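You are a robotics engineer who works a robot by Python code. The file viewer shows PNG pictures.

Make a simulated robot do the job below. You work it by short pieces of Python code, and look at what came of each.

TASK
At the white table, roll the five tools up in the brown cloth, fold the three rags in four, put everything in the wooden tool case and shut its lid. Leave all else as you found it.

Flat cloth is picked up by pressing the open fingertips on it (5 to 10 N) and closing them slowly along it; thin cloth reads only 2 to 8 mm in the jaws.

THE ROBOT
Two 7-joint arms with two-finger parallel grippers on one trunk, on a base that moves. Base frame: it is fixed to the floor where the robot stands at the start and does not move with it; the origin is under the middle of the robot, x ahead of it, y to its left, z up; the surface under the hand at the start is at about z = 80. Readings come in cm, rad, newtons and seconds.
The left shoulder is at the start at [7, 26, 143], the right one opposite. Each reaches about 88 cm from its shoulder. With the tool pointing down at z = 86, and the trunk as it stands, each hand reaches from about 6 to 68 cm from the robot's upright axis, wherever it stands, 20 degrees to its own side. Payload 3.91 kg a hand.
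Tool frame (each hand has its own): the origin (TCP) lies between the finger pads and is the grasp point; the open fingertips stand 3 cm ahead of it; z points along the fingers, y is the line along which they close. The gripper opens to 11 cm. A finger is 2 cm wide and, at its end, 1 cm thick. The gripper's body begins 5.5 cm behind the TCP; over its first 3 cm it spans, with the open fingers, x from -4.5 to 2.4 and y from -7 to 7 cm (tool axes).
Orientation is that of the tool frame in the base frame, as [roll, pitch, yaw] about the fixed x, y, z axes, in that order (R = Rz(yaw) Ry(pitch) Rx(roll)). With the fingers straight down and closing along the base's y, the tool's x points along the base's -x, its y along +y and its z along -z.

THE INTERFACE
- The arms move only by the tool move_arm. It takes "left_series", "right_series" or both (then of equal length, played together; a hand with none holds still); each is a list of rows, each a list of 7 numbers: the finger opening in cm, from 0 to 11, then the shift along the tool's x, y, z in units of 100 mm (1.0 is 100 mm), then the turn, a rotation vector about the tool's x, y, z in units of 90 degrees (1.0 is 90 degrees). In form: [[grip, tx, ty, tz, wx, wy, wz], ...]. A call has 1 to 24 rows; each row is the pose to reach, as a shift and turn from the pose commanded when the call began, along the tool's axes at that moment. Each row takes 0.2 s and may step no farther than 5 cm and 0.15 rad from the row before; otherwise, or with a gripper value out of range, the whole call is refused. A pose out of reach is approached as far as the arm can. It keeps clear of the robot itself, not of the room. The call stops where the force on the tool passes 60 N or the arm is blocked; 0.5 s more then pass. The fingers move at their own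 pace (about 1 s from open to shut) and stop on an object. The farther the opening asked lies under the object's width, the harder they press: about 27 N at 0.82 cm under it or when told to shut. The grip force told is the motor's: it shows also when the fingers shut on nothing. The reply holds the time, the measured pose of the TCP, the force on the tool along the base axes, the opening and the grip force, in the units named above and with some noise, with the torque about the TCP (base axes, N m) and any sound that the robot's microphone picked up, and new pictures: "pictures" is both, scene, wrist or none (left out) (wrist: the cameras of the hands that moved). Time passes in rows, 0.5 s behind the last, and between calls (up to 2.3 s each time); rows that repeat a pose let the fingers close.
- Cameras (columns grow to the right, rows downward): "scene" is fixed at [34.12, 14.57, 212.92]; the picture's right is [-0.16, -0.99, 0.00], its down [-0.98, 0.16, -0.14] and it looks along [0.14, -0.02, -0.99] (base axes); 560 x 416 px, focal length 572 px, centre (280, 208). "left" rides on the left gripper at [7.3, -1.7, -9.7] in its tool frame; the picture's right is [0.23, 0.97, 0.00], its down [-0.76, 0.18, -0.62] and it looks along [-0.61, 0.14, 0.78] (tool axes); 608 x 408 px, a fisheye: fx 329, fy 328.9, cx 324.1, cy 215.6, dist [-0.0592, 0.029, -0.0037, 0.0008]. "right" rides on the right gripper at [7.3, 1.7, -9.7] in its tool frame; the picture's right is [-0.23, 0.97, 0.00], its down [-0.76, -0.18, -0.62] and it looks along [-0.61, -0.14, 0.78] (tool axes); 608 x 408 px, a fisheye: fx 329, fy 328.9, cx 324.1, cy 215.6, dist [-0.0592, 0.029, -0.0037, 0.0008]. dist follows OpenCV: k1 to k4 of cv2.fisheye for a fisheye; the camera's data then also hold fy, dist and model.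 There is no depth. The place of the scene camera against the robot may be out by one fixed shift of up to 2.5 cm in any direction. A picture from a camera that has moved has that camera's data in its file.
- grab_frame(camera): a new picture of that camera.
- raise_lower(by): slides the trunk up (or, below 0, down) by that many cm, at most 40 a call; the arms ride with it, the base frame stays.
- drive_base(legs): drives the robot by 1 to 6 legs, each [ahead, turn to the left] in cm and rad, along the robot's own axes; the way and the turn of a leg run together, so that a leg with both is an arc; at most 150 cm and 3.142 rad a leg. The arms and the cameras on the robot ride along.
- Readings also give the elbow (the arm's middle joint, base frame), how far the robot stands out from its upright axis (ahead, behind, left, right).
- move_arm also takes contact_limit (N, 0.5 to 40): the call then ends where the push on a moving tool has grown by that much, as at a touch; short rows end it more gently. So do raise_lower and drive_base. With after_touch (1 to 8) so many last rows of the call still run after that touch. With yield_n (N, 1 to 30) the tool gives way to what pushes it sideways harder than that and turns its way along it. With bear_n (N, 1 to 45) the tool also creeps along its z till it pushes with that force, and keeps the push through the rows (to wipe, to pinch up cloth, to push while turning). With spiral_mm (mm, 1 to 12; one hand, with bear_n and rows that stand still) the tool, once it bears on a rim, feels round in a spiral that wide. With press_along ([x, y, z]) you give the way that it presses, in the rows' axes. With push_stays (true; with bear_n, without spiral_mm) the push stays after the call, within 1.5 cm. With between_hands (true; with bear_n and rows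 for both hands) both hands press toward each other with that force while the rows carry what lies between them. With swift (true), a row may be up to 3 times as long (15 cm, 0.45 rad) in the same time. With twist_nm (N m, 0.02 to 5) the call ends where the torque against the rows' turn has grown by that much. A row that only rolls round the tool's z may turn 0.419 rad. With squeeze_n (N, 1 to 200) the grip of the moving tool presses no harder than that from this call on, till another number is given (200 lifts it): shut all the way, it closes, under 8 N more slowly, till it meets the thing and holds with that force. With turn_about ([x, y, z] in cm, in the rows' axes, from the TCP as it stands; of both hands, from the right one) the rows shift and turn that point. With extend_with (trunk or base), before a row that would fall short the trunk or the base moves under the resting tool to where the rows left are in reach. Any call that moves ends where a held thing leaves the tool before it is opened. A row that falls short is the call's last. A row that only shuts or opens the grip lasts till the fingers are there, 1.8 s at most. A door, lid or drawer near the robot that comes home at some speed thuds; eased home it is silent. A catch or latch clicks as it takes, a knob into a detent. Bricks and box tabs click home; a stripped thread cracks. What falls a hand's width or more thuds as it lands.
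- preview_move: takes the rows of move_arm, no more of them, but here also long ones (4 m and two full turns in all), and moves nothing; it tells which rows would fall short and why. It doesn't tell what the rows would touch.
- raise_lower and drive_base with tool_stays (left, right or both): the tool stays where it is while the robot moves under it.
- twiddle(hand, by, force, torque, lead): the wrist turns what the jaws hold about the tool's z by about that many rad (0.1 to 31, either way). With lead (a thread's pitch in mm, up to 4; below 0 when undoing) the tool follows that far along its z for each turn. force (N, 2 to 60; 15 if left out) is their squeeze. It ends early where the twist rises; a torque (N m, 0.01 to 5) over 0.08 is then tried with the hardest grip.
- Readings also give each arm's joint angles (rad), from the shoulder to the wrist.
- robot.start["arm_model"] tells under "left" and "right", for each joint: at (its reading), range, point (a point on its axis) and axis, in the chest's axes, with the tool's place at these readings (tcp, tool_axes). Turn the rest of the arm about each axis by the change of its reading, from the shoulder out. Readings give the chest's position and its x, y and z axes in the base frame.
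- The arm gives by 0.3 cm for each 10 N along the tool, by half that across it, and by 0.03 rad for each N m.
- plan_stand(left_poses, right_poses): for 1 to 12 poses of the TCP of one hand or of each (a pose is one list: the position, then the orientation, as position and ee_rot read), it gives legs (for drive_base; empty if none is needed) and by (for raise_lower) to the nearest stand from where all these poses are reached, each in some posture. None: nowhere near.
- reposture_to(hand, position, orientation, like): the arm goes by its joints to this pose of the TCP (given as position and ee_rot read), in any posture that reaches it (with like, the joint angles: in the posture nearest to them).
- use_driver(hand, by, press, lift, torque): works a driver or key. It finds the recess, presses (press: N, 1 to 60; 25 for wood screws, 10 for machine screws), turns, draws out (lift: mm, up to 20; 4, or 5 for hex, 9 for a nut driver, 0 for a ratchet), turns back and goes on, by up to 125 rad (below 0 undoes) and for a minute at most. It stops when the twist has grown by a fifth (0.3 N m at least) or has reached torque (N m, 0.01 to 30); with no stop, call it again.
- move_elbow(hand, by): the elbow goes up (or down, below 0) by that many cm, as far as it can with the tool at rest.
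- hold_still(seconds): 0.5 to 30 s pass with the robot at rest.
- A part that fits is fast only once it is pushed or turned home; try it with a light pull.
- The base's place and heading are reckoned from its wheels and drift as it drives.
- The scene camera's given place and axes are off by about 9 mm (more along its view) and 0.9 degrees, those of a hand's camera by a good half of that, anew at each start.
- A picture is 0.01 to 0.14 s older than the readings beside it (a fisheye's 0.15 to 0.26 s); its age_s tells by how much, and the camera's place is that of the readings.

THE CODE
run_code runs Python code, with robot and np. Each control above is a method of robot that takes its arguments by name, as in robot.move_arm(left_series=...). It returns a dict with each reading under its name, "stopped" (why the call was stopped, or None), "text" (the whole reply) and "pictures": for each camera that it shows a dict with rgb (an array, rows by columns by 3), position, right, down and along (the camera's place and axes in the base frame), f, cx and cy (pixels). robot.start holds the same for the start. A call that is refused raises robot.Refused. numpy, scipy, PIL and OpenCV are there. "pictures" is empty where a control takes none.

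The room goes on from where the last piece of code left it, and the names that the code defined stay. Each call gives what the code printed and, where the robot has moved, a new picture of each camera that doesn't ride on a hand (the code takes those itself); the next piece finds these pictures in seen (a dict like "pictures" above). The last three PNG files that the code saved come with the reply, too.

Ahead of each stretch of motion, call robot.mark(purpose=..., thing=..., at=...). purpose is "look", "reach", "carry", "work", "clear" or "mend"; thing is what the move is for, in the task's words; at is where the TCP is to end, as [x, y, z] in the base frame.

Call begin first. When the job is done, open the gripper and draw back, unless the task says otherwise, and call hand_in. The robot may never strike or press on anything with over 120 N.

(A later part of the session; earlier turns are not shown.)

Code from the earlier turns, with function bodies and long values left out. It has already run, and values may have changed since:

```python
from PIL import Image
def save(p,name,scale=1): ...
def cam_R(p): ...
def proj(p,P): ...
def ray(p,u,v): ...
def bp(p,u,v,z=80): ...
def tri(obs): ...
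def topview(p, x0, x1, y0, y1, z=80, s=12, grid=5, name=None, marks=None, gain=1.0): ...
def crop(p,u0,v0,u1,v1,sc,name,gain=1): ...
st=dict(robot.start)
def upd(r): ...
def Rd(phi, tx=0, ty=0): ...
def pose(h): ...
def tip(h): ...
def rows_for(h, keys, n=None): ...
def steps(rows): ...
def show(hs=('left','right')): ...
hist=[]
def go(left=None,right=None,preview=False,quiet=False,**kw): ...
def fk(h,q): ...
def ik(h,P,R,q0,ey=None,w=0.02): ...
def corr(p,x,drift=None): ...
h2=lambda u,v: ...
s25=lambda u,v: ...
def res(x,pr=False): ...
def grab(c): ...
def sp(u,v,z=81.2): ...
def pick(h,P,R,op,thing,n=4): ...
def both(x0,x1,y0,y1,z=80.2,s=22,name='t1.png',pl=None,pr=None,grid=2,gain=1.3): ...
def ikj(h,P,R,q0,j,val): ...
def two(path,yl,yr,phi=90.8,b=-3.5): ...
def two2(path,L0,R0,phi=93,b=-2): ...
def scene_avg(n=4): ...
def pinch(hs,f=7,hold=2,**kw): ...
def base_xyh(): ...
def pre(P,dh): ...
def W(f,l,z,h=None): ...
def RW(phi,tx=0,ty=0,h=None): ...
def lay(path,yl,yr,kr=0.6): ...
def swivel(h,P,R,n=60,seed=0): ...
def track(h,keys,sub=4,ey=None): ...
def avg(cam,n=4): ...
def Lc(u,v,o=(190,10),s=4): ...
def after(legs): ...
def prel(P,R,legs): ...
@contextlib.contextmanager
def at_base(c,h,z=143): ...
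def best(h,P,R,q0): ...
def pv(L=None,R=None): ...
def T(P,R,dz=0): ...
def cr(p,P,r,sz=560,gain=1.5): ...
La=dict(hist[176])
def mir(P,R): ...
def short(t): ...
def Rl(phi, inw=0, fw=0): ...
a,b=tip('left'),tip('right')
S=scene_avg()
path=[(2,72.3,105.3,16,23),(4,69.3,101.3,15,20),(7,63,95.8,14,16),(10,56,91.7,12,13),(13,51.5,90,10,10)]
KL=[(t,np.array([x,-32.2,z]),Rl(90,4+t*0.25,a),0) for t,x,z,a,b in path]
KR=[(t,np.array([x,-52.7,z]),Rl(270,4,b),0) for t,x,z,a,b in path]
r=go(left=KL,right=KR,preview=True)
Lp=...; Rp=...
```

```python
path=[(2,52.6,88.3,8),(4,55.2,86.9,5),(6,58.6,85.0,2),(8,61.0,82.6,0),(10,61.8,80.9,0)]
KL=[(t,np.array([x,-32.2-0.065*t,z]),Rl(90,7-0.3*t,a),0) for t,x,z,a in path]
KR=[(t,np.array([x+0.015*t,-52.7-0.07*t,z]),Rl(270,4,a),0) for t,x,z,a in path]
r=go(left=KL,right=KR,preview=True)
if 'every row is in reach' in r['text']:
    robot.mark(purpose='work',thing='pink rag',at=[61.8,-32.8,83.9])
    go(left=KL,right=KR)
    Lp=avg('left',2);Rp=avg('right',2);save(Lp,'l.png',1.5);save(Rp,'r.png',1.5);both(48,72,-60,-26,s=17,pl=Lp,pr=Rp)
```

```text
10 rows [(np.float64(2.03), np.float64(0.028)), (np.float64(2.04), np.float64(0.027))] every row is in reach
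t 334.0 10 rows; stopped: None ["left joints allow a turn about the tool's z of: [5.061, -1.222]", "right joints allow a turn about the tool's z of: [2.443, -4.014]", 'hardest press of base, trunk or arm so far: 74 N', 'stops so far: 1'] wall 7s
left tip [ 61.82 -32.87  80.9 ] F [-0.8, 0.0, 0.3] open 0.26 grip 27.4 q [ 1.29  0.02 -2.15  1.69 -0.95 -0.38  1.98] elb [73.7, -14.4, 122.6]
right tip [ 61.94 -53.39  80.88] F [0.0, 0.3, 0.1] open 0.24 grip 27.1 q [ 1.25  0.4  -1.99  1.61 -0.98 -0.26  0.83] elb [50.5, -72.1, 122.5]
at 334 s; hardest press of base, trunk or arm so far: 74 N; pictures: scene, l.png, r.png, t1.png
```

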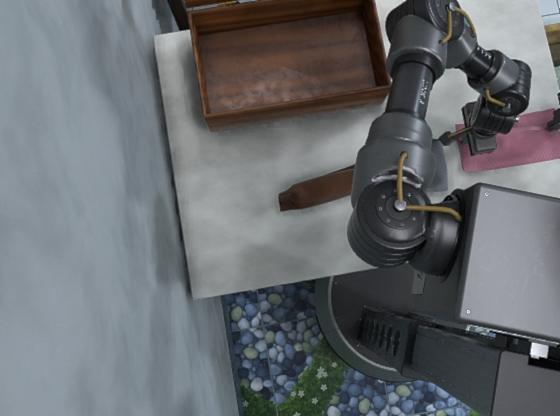

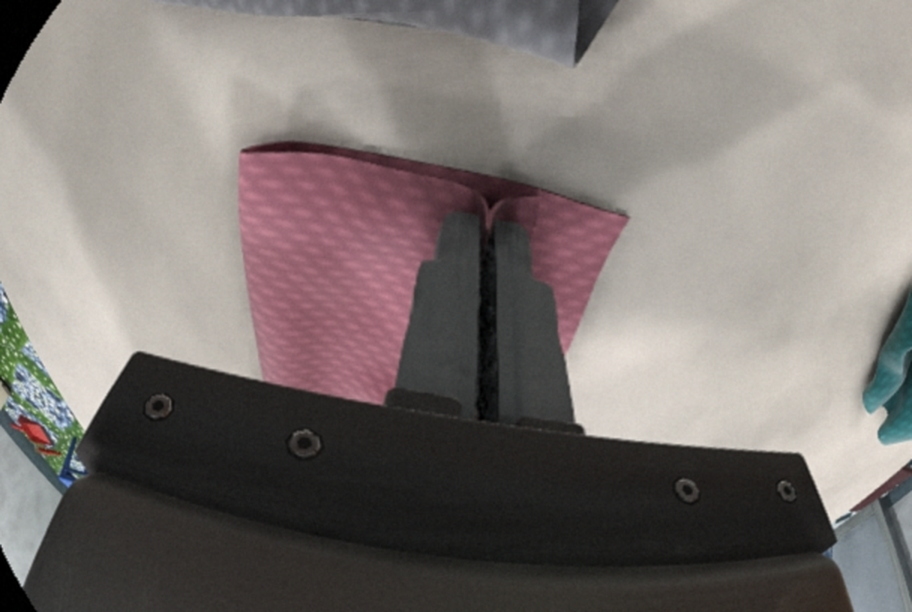

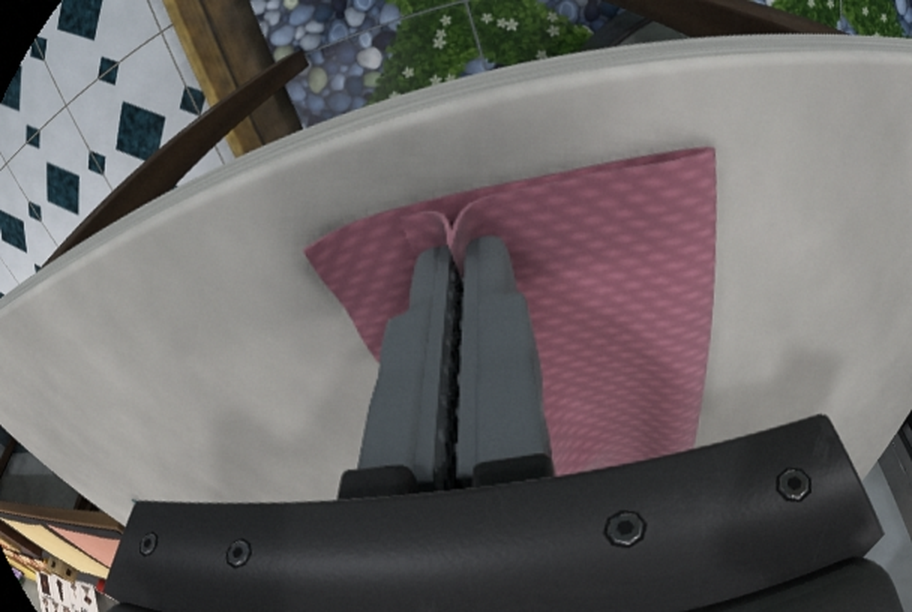

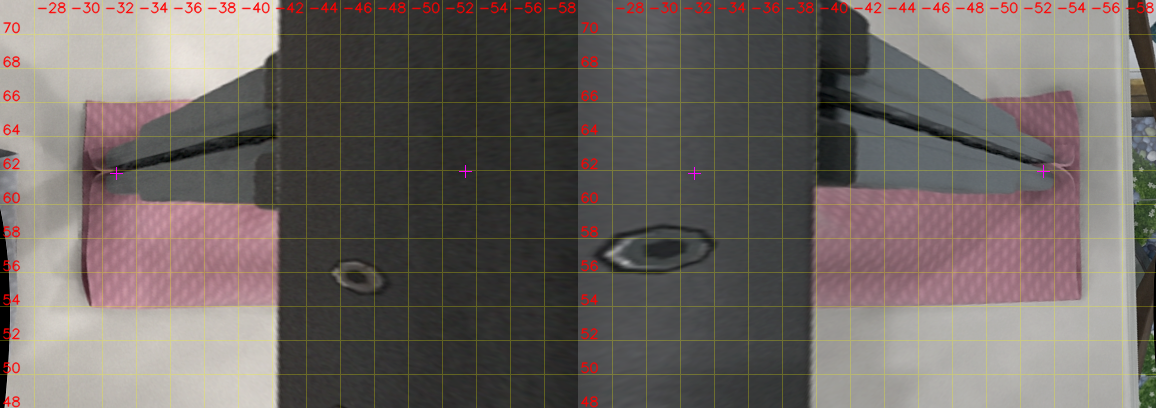

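```python
def unp(h,zp=80.25,op=3.9):
    p=tip(h);K=[(1,np.array([p[0],p[1],zp+0.15]),None,0),(2,np.array([p[0],p[1],zp]),None,0)]
    for i,o in enumerate([1.4,2.0,2.6,3.2,op]):
        K.append((3+i,np.array([p[0]+(o-0.3)/2,p[1],zp]),None,o))
    x=p[0]+(op-0.3)/2
    K+=[(8,np.array([x,p[1],zp]),None,op),(9,np.array([x,p[1],zp+1.2]),None,op),(11,np.array([x,p[1],86]),None,op)]
    return K
KL=unp('left');KR=unp('right')
robot.mark(purpose='clear',thing='pink rag',at=[63.6,-32.8,89])
go(left=KL,right=KR)
Lp=avg('left',2);Rp=avg('right',2);save(Lp,'l.png',1.5);save(Rp,'r.png',1.5);both(48,72,-60,-26,s=17,pl=Lp,pr=Rp)
```

```text
t 336.7 11 rows; stopped: None ["left joints allow a turn about the tool's z of: [5.236, -1.047]", "right joints allow a turn about the tool's z of: [2.269, -4.014]", 'hardest press of base, trunk or arm so far: 74 N', 'stops so far: 1'] wall 7s
left tip [ 63.66 -32.88  86.  ] F [-0.5, 0.2, -0.3] open 3.94 grip 0.0 q [ 1.41  0.04 -2.11  1.78 -1.   -0.31  2.05] elb [75.3, -13.9, 127.1]
right tip [ 63.72 -53.41  86.06] F [-0.2, 0.3, 0.2] open 3.92 grip 0.1 q [ 1.35  0.4  -1.94  1.67 -1.08 -0.21  0.89] elb [51.3, -72.6, 125.8]
at 337 s; hardest press of base, trunk or arm so far: 74 N; pictures: scene, l.png, r.png, t1.png
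```

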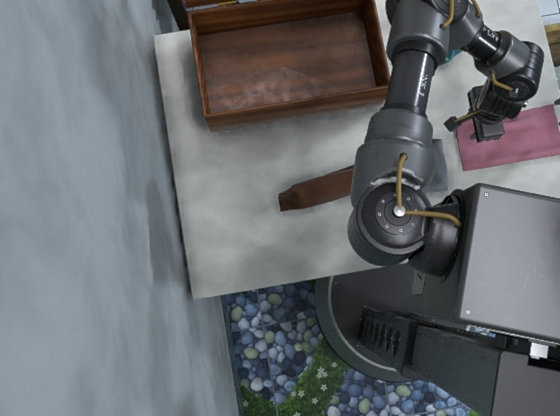

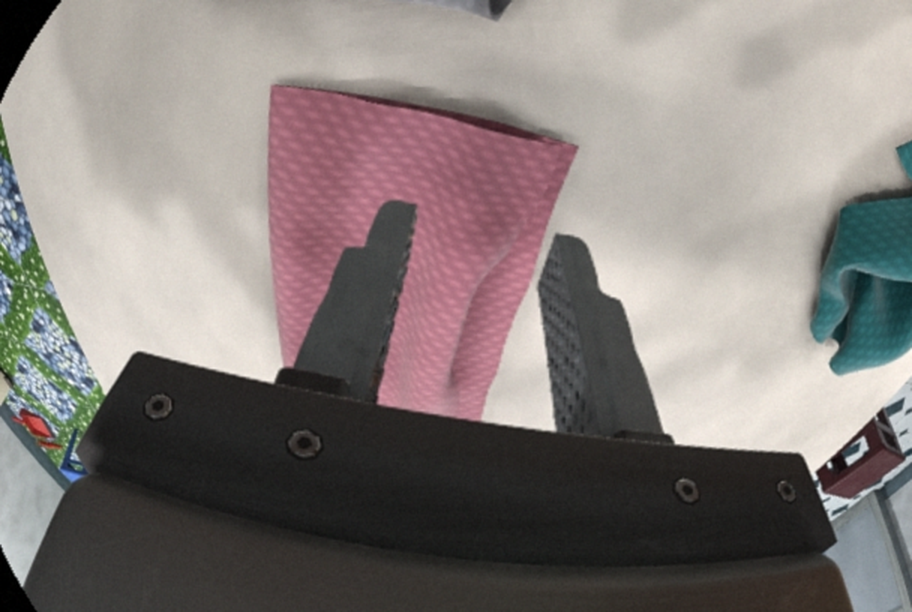

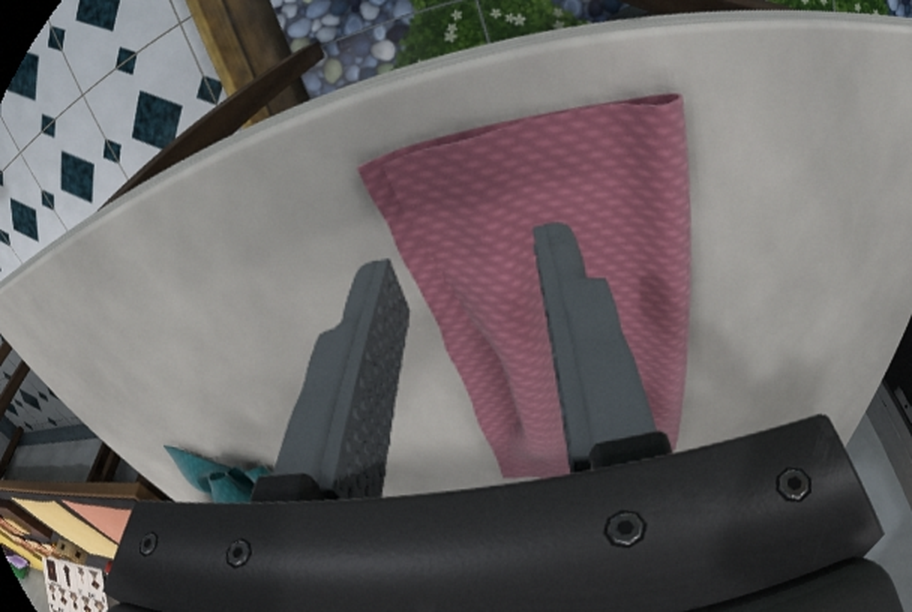

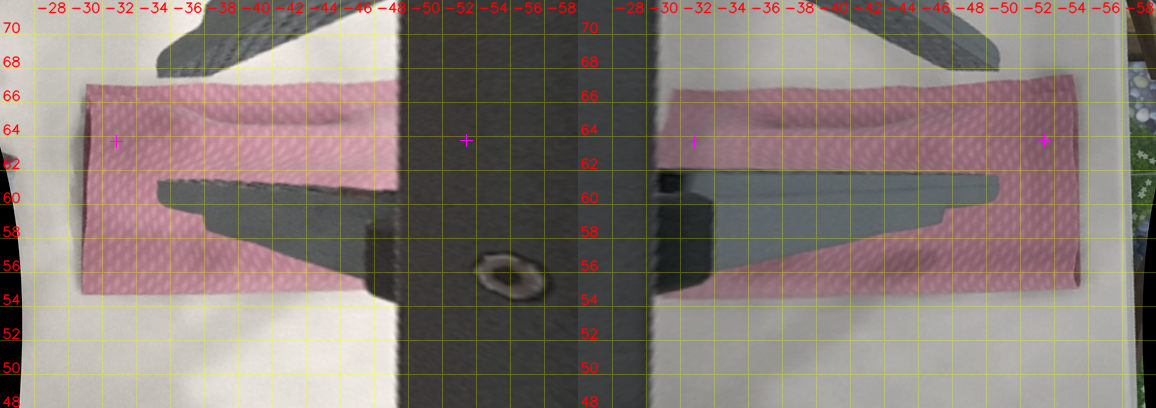

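```python
for i in range(186,len(hist)):
    p=hist[i];print(i,p['cam'],np.round(p['position']),end='; ')
def havg(ids):
    p=dict(hist[ids[-1]]);p['rgb']=np.mean([hist[i]['rgb'] for i in ids],0).astype(np.uint8);return p
ids=[i for i in range(186,len(hist)) if hist[i]['cam']=='left' and abs(hist[i]['position'][2]-103)<3.5 and hist[i]['position'][0]>68][:4];print(ids)
LT=havg(ids)
crop(LT,390,5,608,205,5,'l.png',1.8)
crop(S,385,0,485,80,10,'s.png',1.6)
```

```text
186 scene [ 34.  14. 213.]; 187 scene [ 34.  14. 213.]; 188 scene [ 34.  14. 213.]; 189 scene [ 34.  14. 213.]; 190 scene [ 34.  14. 213.]; 191 left [ 41. -14. 101.]; 192 left [ 41. -14. 101.]; 193 left [ 41. -14. 101.]; 194 left [ 41. -14. 101.]; 195 scene [ 34.  14. 213.]; 196 scene [ 34.  14. 213.]; 197 scene [ 34.  14. 213.]; 198 scene [ 34.  14. 213.]; 199 left [ 70. -29. 102.]; 200 left [ 70. -29. 102.]; 201 left [ 70. -29. 102.]; 202 left [ 70. -29. 102.]; 203 right [ 72. -64. 101.]; 204 right [ 72. -64. 101.]; 205 right [ 72. -64. 101.]; 206 right [ 72. -64. 101.]; 207 left [ 71. -31.  92.]; 208 right [ 74. -60.  91.]; 209 left [ 71. -32.  92.]; 210 right [ 74. -60.  91.]; 211 left [ 68. -24. 119.]; 212 left [ 68. -24. 119.]; 213 right [ 67. -61. 117.]; 214 right [ 67. -61. 117.]; 215 scene [ 34.  14. 213.]; 216 scene [ 34.  14. 213.]; 217 scene [ 34.  14. 213.]; 218 scene [ 34.  14. 213.]; 219 left [ 48. -24. 101.]; 220 left [ 48. -24. 101.]; 221 right [ 48. -61. 101.]; 222 right [ 48. -61. 101.]; 223 left [ 60. -25.  93.]; 224 left [ 60. -25.  93.]; 225 right [ 60. -61.  92.]; 226 right [ 60. -61.  92.]; 227 left [ 62. -25.  98.]; 228 left [ 62. -25.  98.]; 229 right [ 62. -61.  97.]; 230 right [ 62. -61.  97.]; [199, 200, 201, 202]
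at 337 s; hardest press of base, trunk or arm so far: 74 N; pictures: l.png, s.png
```

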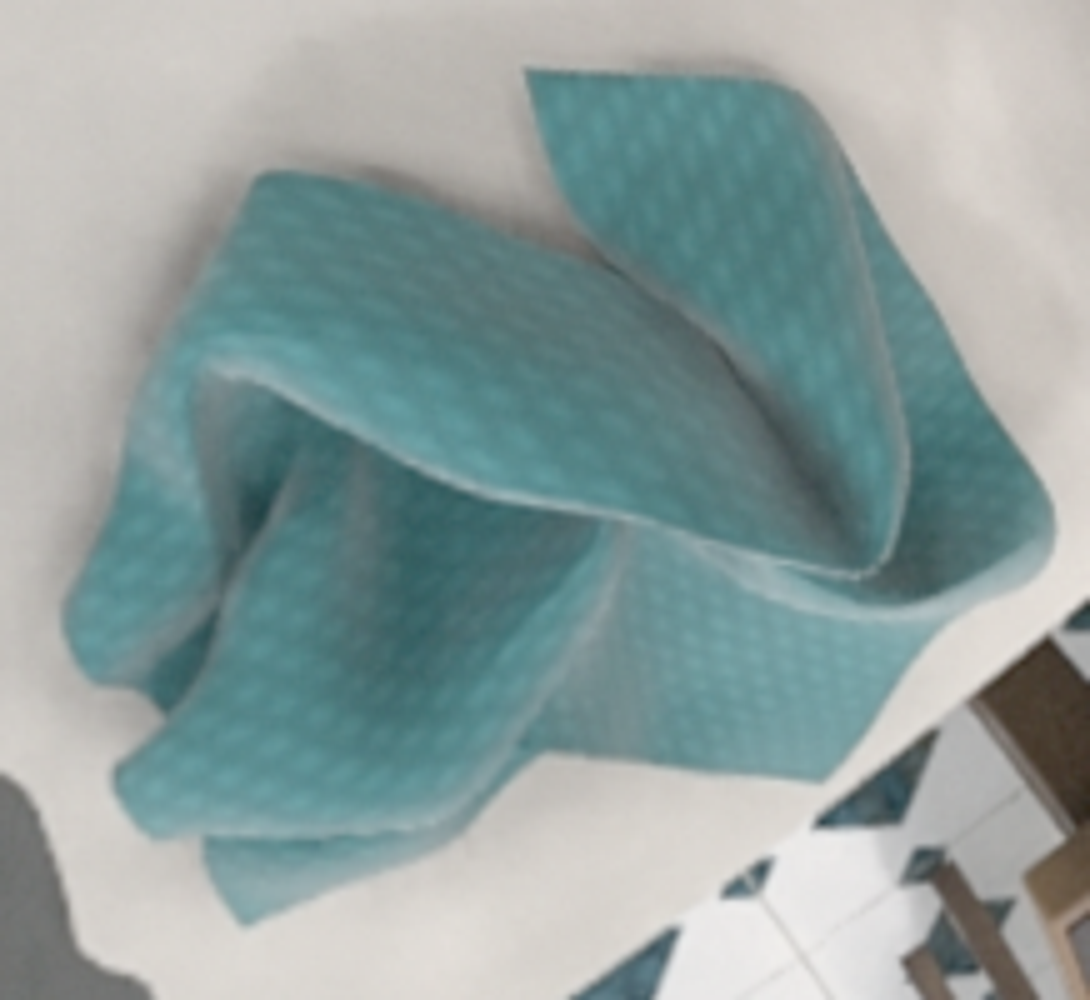

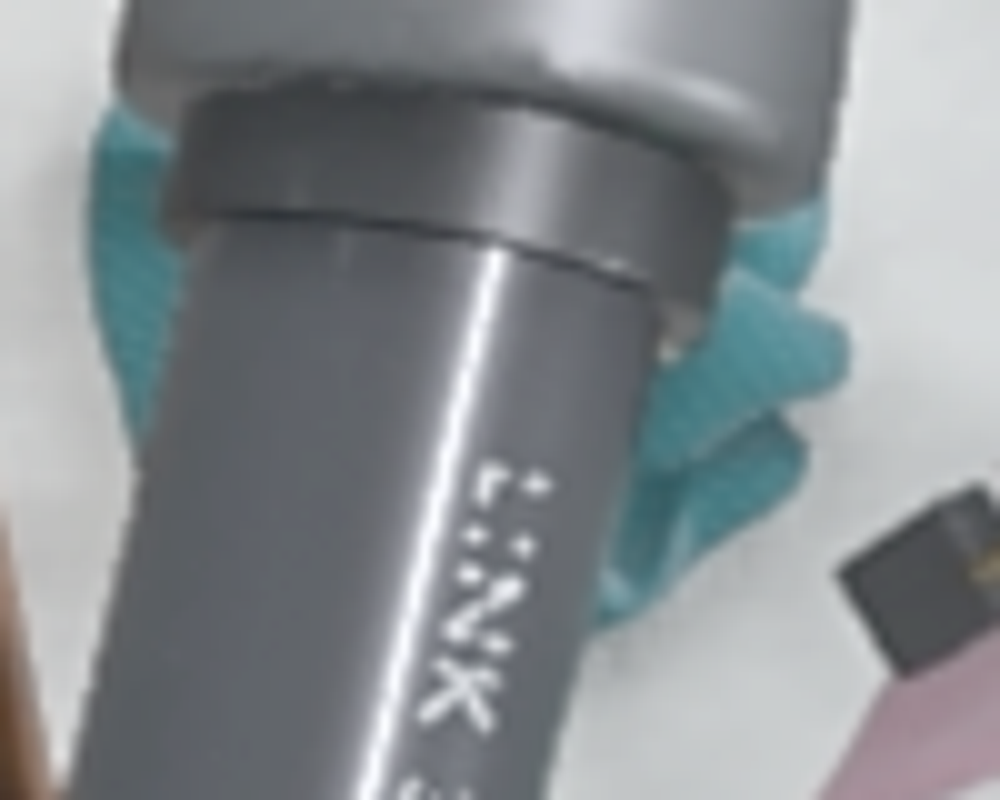

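```python
S0=havg([169,170,171,172])
Sx=havg([186,187,188,189])
def C5(u,v): return (390+(u+.5)/5-.5,5+(v+.5)/5-.5)
crop(Sx,385,0,485,80,10,'s.png',1.7)
L211=havg([211,212]);R203=havg([203,204,205,206]);L227=havg([227,228])
P=(86,-29,82)
Image.fromarray(np.vstack([np.hstack([cr(L211,P,60,gain=1.8),cr(R203,P,60,gain=2.0)]),np.hstack([cr(La,P,75,gain=1.8),cr(hist[209],(83,-29,82),110,gain=1.8)])])).save('t1.png')
for nm,p in (('L211',L211),('R203',R203),('La',La)): print(nm,proj(p,np.array([P],float)))
```

```text
L211 [[374.42  24.64]]
R203 [[356.19 296.57]]
La [[397.9  170.62]]
at 337 s; hardest press of base, trunk or arm so far: 74 N; pictures: s.png, t1.png
```

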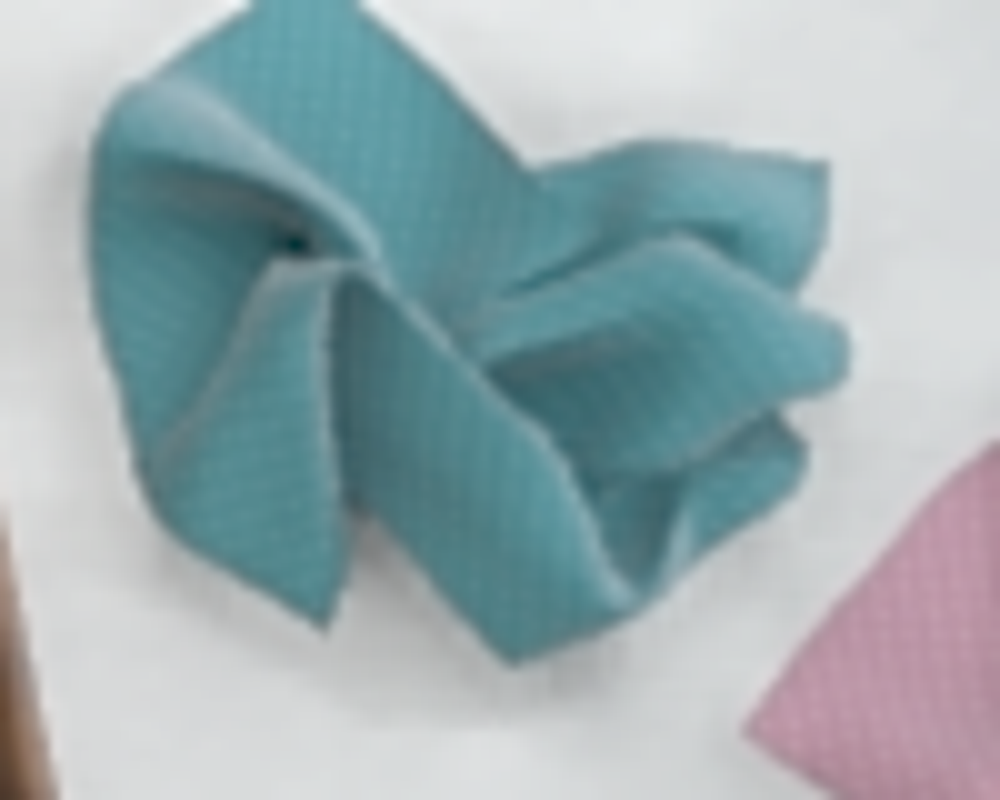

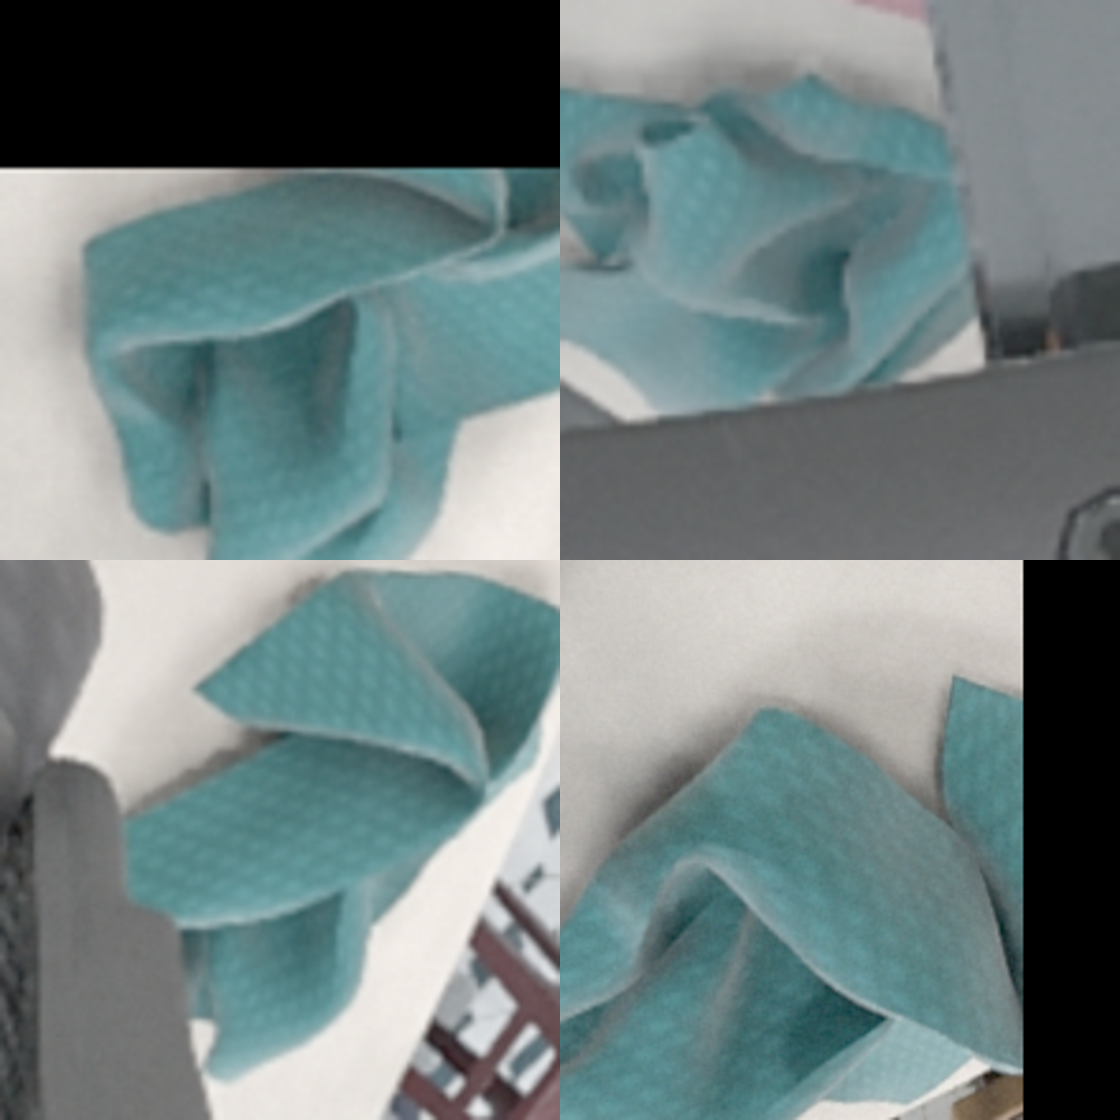

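```python
def S10(u,v): return (385+(u+.5)/10-.5,(v+.5)/10-.5)
print('c1',tri([(LT,*C5(525,68)),(Sx,*S10(328,632))]))
print('c3',tri([(LT,*C5(245,925)),(Sx,*S10(828,160))]))
print('junction',tri([(LT,*C5(540,752)),(Sx,*S10(535,175))]))
print('c4',bp(LT,*C5(825,782),80.2))
Image.fromarray(np.hstack([topview(p,78,102,-44,-18,z=80.3,s=21,grid=2,gain=1.8) for p in (LT,L211)])).save('t1.png')
qLu=np.array(st['left_joint angles']);qRu=np.array(st['right_joint angles'])
for c,h in [((25.2,-22.4),-8),((25.2,-22.4),-12),((30,-21.5),-10),((34,-20.5),-12)]:
  for z in (135,127,120):
    with at_base(c,h,z):
        print(c,h,z,'L',best('left',(96.6,-28.3,80),Rl(45,-10),np.array([1.3,0,-2.1,0.7,-0.9,0.2,1.2])),'R',best('right',(90,-37.6,80),Rl(255,5),qRu))
```

```text
c1 (array([ 82.  , -25.09,  81.04]), [np.float64(0.05), np.float64(0.05)])
c3 (array([ 92.1 , -39.23,  80.71]), [np.float64(0.2), np.float64(0.2)])
junction (array([ 92.7 , -32.23,  81.03]), [np.float64(0.01), np.float64(0.01)])
c4 [ 99.66 -27.63  80.2 ]
(25.2, -22.4) -8 135 L q [ 1.21 -0.33 -2.57  0.27 -0.8   0.44  0.41] e 7.14 elb [ 66. -16. 120.] R q [ 1.2  -0.25 -2.57  0.29 -0.67  0.66  1.21] e 2.31 elb [ 63. -43. 119.]
(25.2, -22.4) -8 127 L q [ 1.34 -0.35 -2.57  0.32 -0.91  0.54  0.4 ] e 4.79 elb [ 67. -17. 117.] R q [ 1.39 -0.23 -2.57  0.47 -0.72  0.72  1.27] e 0.00 elb [ 65. -44. 118.]
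(25.2, -22.4) -8 120 L q [ 1.47 -0.37 -2.57  0.36 -0.99  0.63  0.39] e 3.36 elb [ 68. -17. 114.] R q [ 1.52 -0.16 -2.25  0.61 -1.02  0.54  1.07] e 0.00 elb [ 66. -46. 116.]
(25.2, -22.4) -12 135 L q [ 1.21 -0.28 -2.57  0.27 -0.81  0.46  0.43] e 5.70 elb [ 67. -17. 120.] R q [ 1.2  -0.31 -2.57  0.29 -0.67  0.64  1.19] e 3.78 elb [ 61. -43. 120.]
(25.2, -22.4) -12 127 L q [ 1.35 -0.29 -2.57  0.32 -0.93  0.55  0.4 ] e 3.34 elb [ 68. -18. 116.] R q [ 1.34 -0.33 -2.57  0.34 -0.77  0.75  1.19] e 1.32 elb [ 63. -43. 117.]
(25.2, -22.4) -12 120 L q [ 1.47 -0.3  -2.57  0.37 -1.02  0.64  0.38] e 1.93 elb [ 69. -18. 114.] R q [ 1.53 -0.3  -2.56  0.53 -0.77  0.8   1.27] e 0.00 elb [ 64. -44. 116.]
(30, -21.5) -10 135 L q [ 1.19 -0.35 -2.57  0.29 -0.86  0.44  0.44] e 3.83 elb [ 70. -17. 120.] R q [ 1.24 -0.22 -2.47  0.47 -0.74  0.53  1.17] e 0.00 elb [ 67. -44. 121.]
(30, -21.5) -10 127 L q [ 1.34 -0.38 -2.57  0.34 -0.98  0.54  0.43] e 1.44 elb [ 71. -18. 116.] R q [ 1.37 -0.07 -1.98  0.74 -1.08  0.19  0.98] e 0.00 elb [ 69. -49. 118.]
(30, -21.5) -10 120 L q [ 1.48 -0.38 -2.57  0.42 -1.05  0.64  0.43] e 0.00 elb [ 72. -18. 114.] R q [ 1.49  0.   -1.87  0.92 -1.2   0.15  1.04] e 0.00 elb [ 70. -52. 116.]
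(34, -20.5) -12 135 L q [ 1.18 -0.37 -2.57  0.3  -0.92  0.44  0.48] e 1.24 elb [ 73. -18. 119.] R q [ 1.22 -0.08 -2.    0.71 -0.98  0.11  0.94] e 0.00 elb [ 71. -49. 121.]
(34, -20.5) -12 127 L q [ 1.45 -0.29 -2.49  0.71 -0.94  0.4   0.65] e 0.00 elb [ 78. -16. 120.] R q [ 1.36  0.03 -1.87  1.   -1.13  0.02  1.05] e 0.00 elb [ 72. -53. 118.]
(34, -20.5) -12 120 L q [ 1.61 -0.22 -2.34  0.91 -1.05  0.35  0.65] e 0.00 elb [ 80. -14. 119.] R q [ 1.47  0.08 -1.81  1.15 -1.23  0.05  1.14] e 0.00 elb [ 72. -55. 116.]
at 337 s; hardest press of base, trunk or arm so far: 74 N; pictures: t1.png
```

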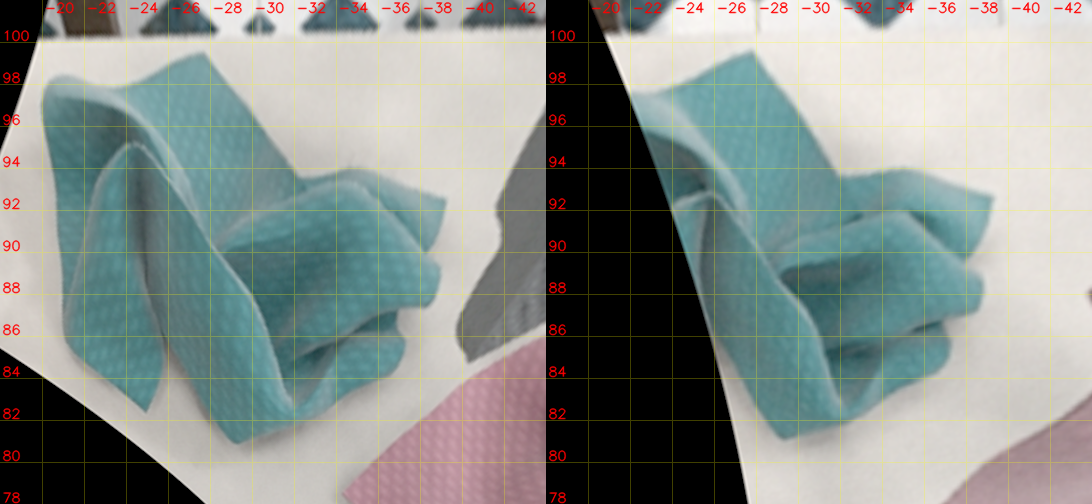

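```python
KR=[(4,np.array([62.8,-49.5,87]),Rd(300),5),(9,np.array([60.8,-44,85.5]),Rd(345),6),(12,np.array([60.4,-43.1,82.5]),Rd(360.5),6),(14,np.array([60.4,-43.1,80.6]),Rd(360.5),6)]
KL=[(4,np.array([67,-31.5,90.5]),Rl(95,0,3),4.2),(14,np.array([81,-25.5,90]),Rl(113,-8,3),4.6)]
track('right',KR);track('left',KL)
r=go(left=KL,right=KR,preview=True)
if 'every row is in reach' in r['text']:
    robot.mark(purpose='reach',thing='pink rag',at=[60.4,-43.1,83.6])
    go(left=KL,right=KR)
    Lp=avg('left',3);Rp=avg('right',2);save(Lp,'l.png',1.5);save(Rp,'r.png',1.5);topview(Rp,50,70,-58,-28,z=80.3,s=22,grid=2,name='t1.png',marks=[tip('right')],gain=1.4)
```

```text
[ 62.8 -49.5  87. ] q [ 1.4   0.27 -2.01  1.74 -1.12 -0.24  0.58] e 0.00 elb [ 54.6 -68.7 127.2]
[ 60.8 -44.   85.5] q [ 1.41  0.12 -2.11  1.78 -1.05 -0.27 -0.03] e 0.00 elb [ 57.  -63.8 127. ]
[ 60.4 -43.1  82.5] q [ 1.37  0.08 -2.18  1.71 -0.97 -0.29 -0.32] e 0.00 elb [ 57.2 -62.2 125.3]
[ 60.4 -43.1  80.6] q [ 1.33  0.07 -2.2   1.66 -0.94 -0.29 -0.36] e 0.00 elb [ 57.  -61.9 123.9]
[ 67.  -31.5  90.5] q [ 1.52  0.06 -2.08  1.82 -1.11 -0.22  2.18] e 0.00 elb [ 76.  -13.9 131.3]
[ 81.  -25.5  90. ] q [ 1.53  0.17 -2.13  1.4  -1.13  0.06  2.  ] e 0.00 elb [ 77.4  -9.6 131.8]
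17 rows [(np.float64(1.54), np.float64(0.034)), (np.float64(1.17), np.float64(0.142))] every row is in reach
t 340.5 17 rows; stopped: None ["left joints allow a turn about the tool's z of: [5.236, -1.047]", "right joints allow a turn about the tool's z of: [3.491, -2.793]", 'hardest press of base, trunk or arm so far: 74 N', 'stops so far: 1'] wall 3s
left tip [ 80.98 -25.48  89.91] F [-0.5, -0.1, 0.0] open 4.53 grip 0.0 q [ 1.53  0.18 -2.12  1.4  -1.15  0.06  1.99] elb [77.4, -9.5, 131.5]
right tip [ 60.46 -43.09  80.57] F [0.3, 0.0, 0.2] open 5.82 grip 0.0 q [ 1.33  0.07 -2.2   1.66 -0.95 -0.29 -0.36] elb [57.1, -61.7, 124.0]
at 341 s; hardest press of base, trunk or arm so far: 74 N; pictures: scene, l.png, r.png, t1.png
```

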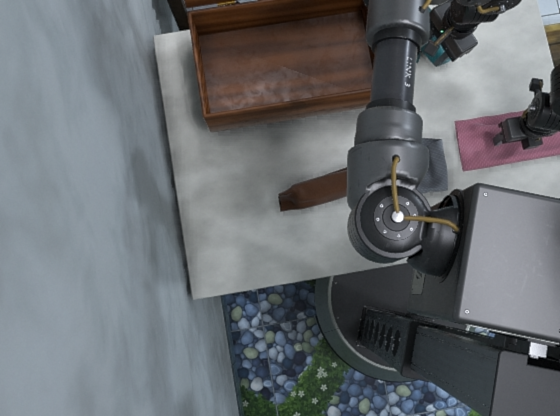

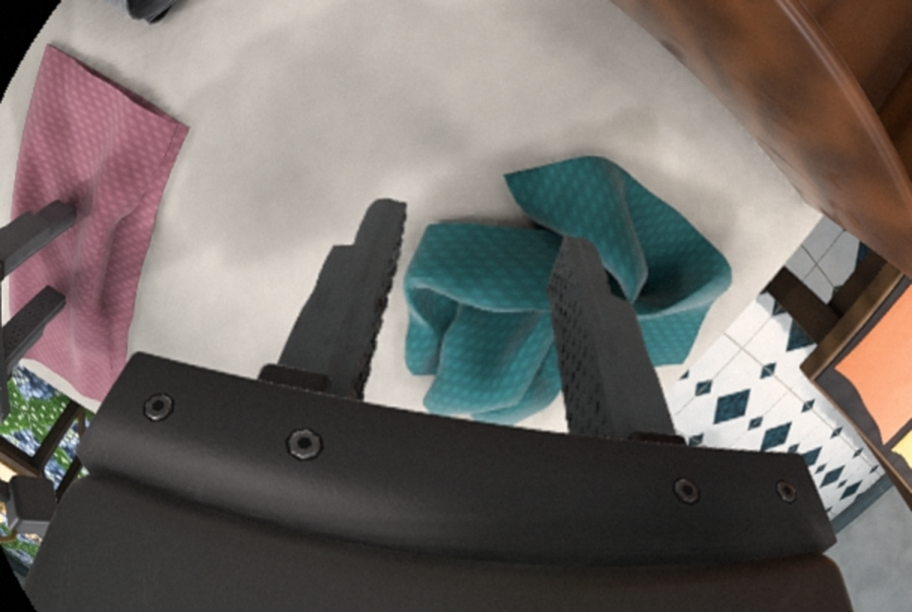

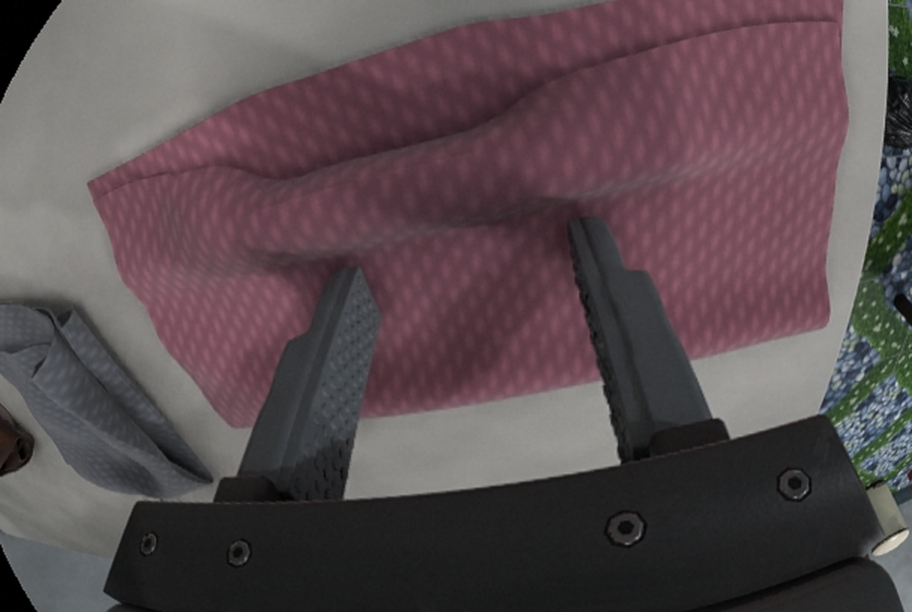

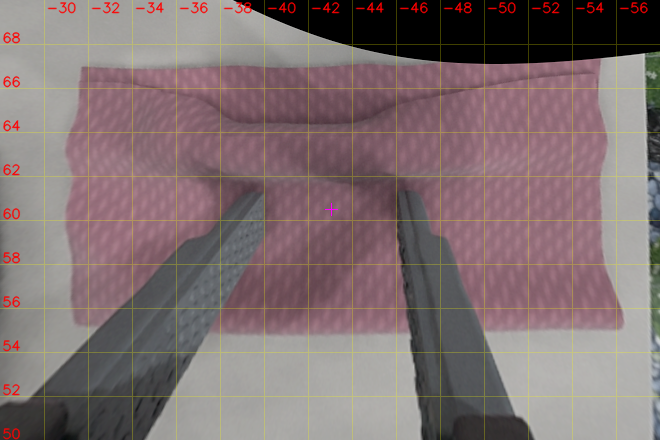

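```python
LT2=Lp
pinch(['right'],f=7,hold=1)
Lp=avg('left',2);Rp=avg('right',2);save(Lp,'l.png',1.5);save(Rp,'r.png',1.5)
```

```text
t 349.9 None [] wall 24
right tip [ 60.45 -43.04  80.23] F [0.2, 0.9, 5.4] open 0.58 grip 5.0 q [ 1.32  0.07 -2.2   1.65 -0.94 -0.29 -0.37] elb [56.9, -61.8, 123.6]
at 350 s; hardest press of base, trunk or arm so far: 74 N; pictures: scene, l.png, r.png
```

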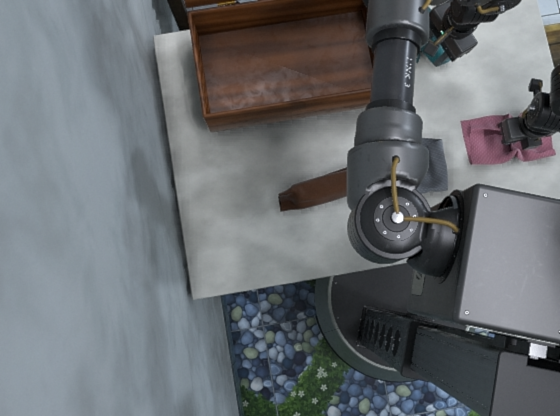

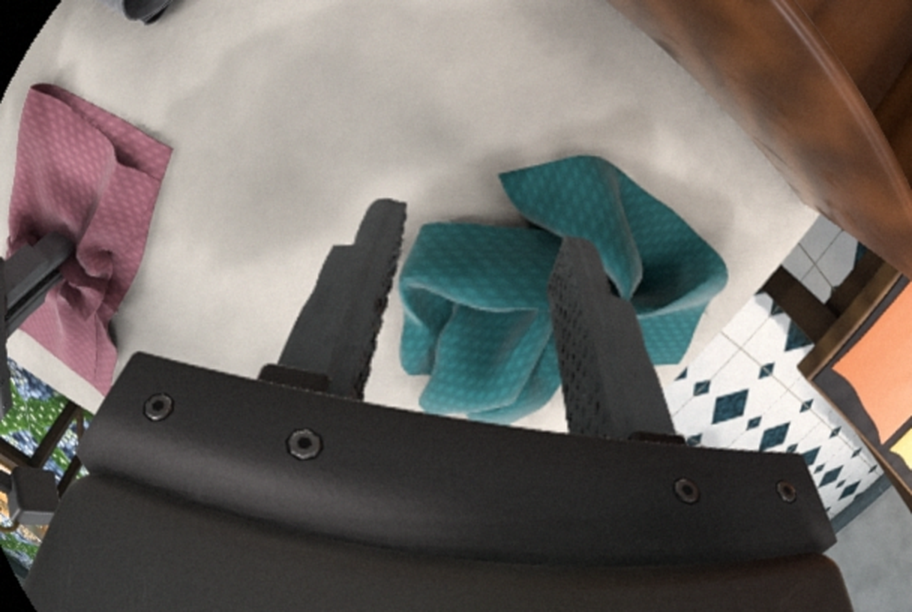

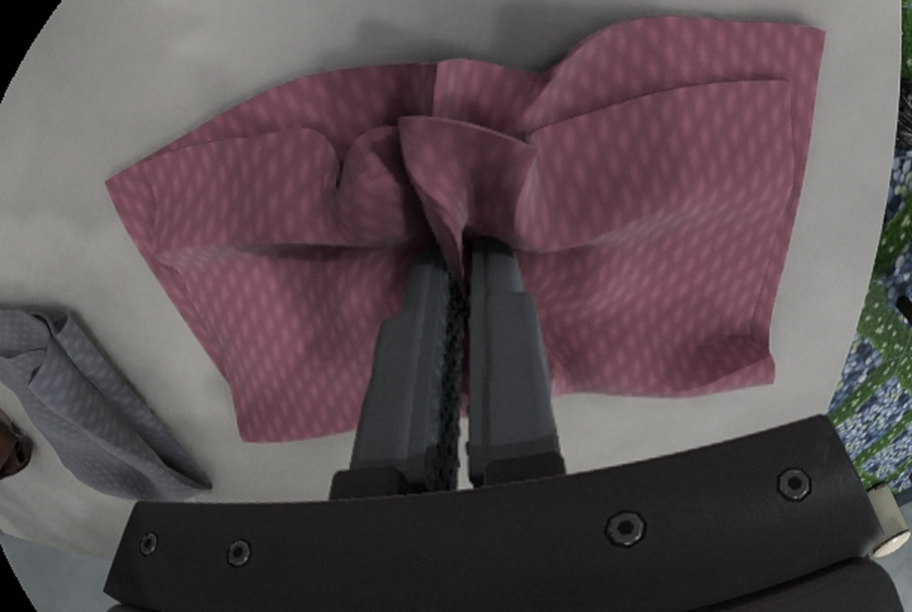

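```python
S=scene_avg()
Image.fromarray(np.hstack([topview(p,50,70,-58,-28,z=80.3,s=20,grid=2,marks=[tip('right')],gain=1.6) for p in (Rp,S)])).save('t1.png')
crop(Rp,190,20,430,230,5,'r.png',1.8)
crop(Lp,0,40,140,280,4.5,'l.png',1.6)
print(robot.hold_still(seconds=0.5)['right_opening'])
```

```text
0.58
at 350 s; hardest press of base, trunk or arm so far: 74 N; pictures: scene, t1.png, r.png, l.png
```

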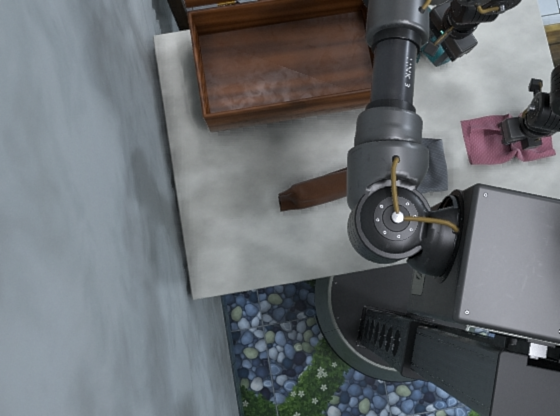

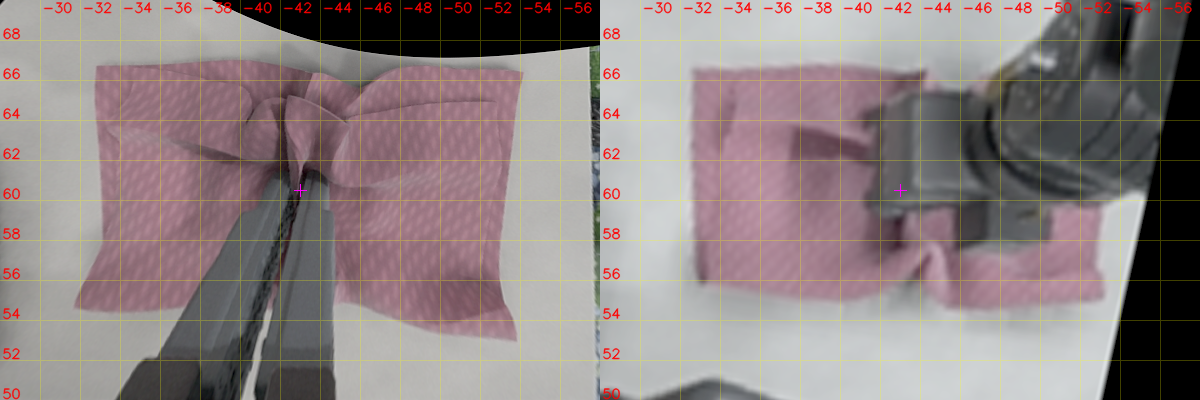

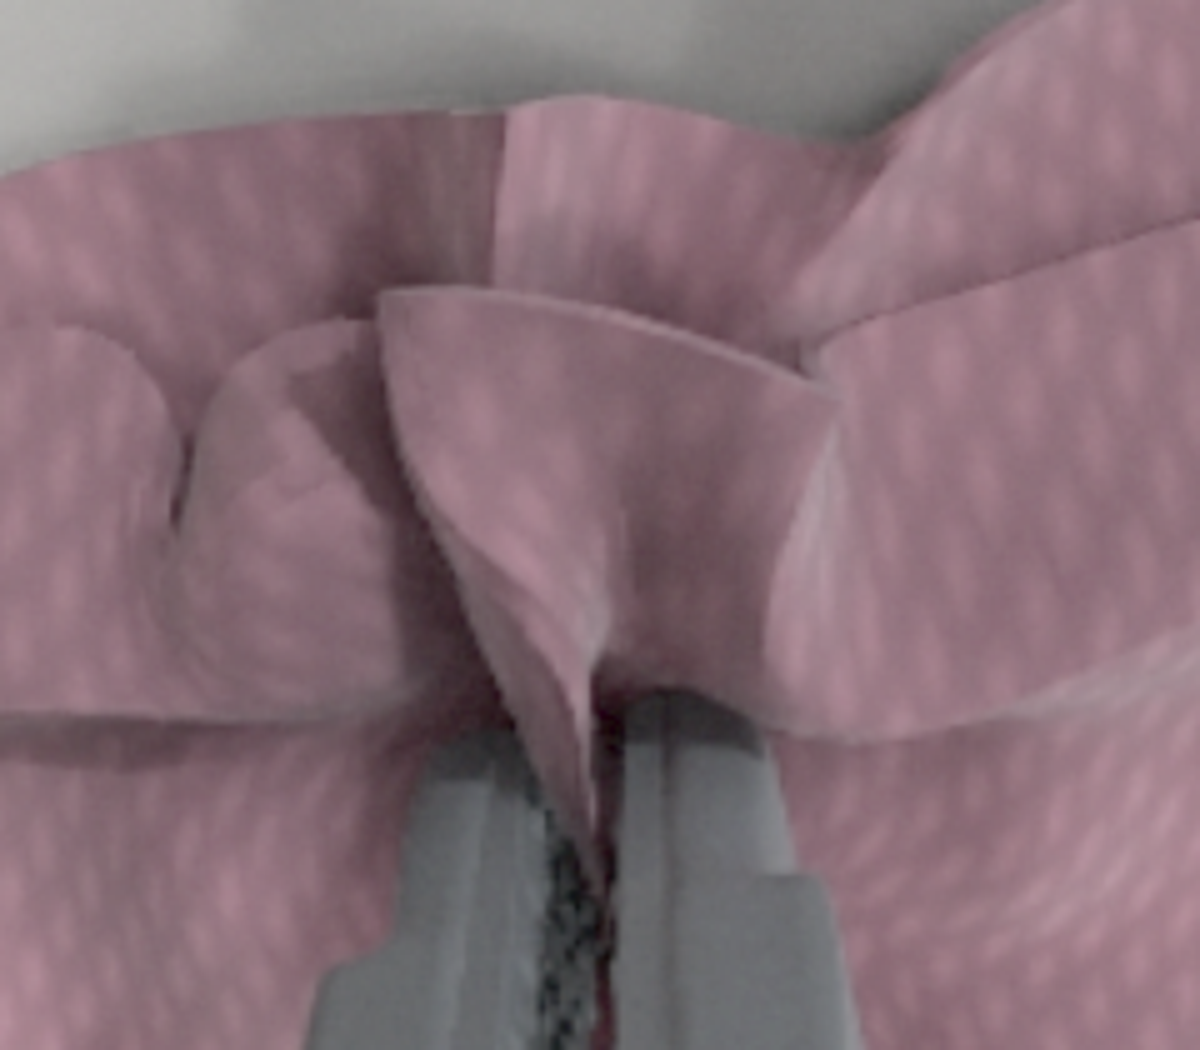

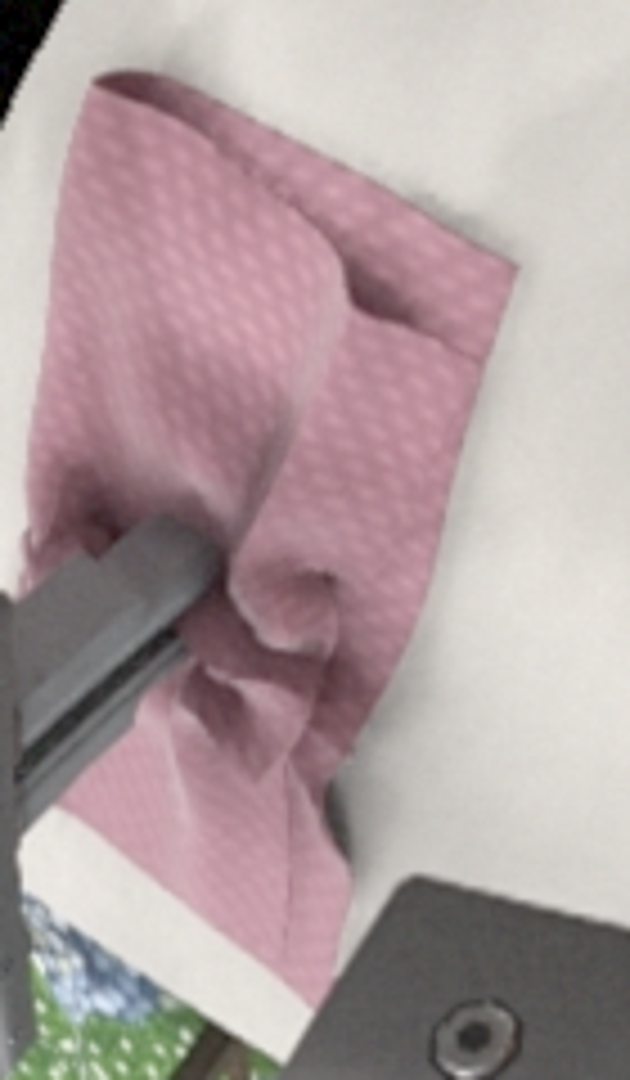

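```python
p=tip('right');zp=80.17
K=[(1,np.array([p[0],p[1],zp]),None,1.4)]+[(2+i,np.array([p[0],p[1],zp]),None,o) for i,o in enumerate([2.1,2.8,3.5,4.2,4.9,5.4])]
K+=[(8,np.array([p[0],p[1],zp+0.02]),None,5.4),(11,np.array([p[0],p[1]-3,zp+0.05]),None,5.4),(14,np.array([p[0],p[1]-6,zp+0.05]),None,5.4),(15,np.array([p[0],p[1]-6,zp+0.05]),None,5.4),(16,np.array([p[0],p[1]-6,zp+1.5]),None,5.4),(18,np.array([p[0],p[1]-7.5,85]),Rd(360.5,0,6),6)]
Kc=[(23,np.array([60.6,-61,86]),Rd(360,0,35),9),(27,np.array([60.8,-62,83]),Rd(360,0,55),9),(30,np.array([60.8,-58.2,80.3]),Rd(360,0,55),9)]
Kf=[(33,np.array([60.8,-56,84.5]),Rd(360,0,45),0),(36,np.array([60.8,-51.5,87.5]),Rd(360,0,20),0),(39,np.array([60.8,-46,87]),Rd(360,0,-5),0),(42,np.array([60.8,-42,84]),Rd(360,0,-25),0),(45,np.array([60.8,-40,81.4]),Rd(360,0,-35),0),(48,np.array([60.8,-35,82]),Rd(360,0,-35),0)]
track('right',K[-1:]+Kc+Kf)
print(pv(None,[(k[1],k[2]) for k in K[-1:]+Kc+Kf]))
```

```text
[ 60.5 -50.5  85. ] q [ 1.44  0.34 -2.19  1.8  -0.85 -0.21 -0.54] e 0.00 elb [ 53.1 -71.1 128.2]
[ 60.6 -61.   86. ] q [ 1.38  0.71 -2.18  1.48 -0.56  0.47 -1.08] e 0.00 elb [ 42.6 -80.7 127.3]
[ 60.8 -62.   83. ] q [ 1.16  0.63 -2.15  1.03 -0.4   1.02 -1.2 ] e 0.00 elb [ 42.9 -78.  120.4]
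[ 60.8 -58.2  80.3] q [ 1.1   0.58 -2.11  1.03 -0.37  0.94 -1.18] e 0.00 elb [ 43.3 -76.5 118.2]
[ 60.8 -56.   84.5] q [ 1.26  0.67 -2.11  1.41 -0.47  0.58 -1.08] e 0.00 elb [ 42.9 -79.3 123.5]
[ 60.8 -51.5  87.5] q [ 1.44  0.53 -2.13  1.79 -0.72 -0.01 -0.73] e 0.00 elb [ 48.4 -76.5 128.7]
[ 60.8 -46.   87. ] q [ 1.48  0.08 -2.17  1.81 -1.08 -0.24 -0.21] e 0.00 elb [ 57.9 -62.7 129.5]
[ 60.8 -42.   84. ] q [ 1.36 -0.32 -2.29  1.49 -1.35 -0.17 -0.02] e 0.00 elb [ 59.6 -47.7 125.4]
[ 60.8 -40.   81.4] q [ 1.22 -0.4  -2.31  1.26 -1.47 -0.22 -0.09] e 2.43 elb [ 57.8 -43.9 120.9]
[ 60.8 -35.   82. ] q [ 1.21 -0.4  -2.23  1.27 -1.47 -0.26 -0.09] e 5.48 elb [ 57.7 -43.8 120.8]
right hand would fall short: row 9, 10 (row 9: joint 2, 5 at its end (1 is at the shoulder); short by 1.6 cm and 0.07 rad; no clear posture reaches the last pose from here; it does with the tool turned by [0.192, -0.157, 0.105] rad about the base axes; with extend_with the robot looks for a place from which the rows are in reach)
at 350 s; hardest press of base, trunk or arm so far: 74 N; pictures: scene
```

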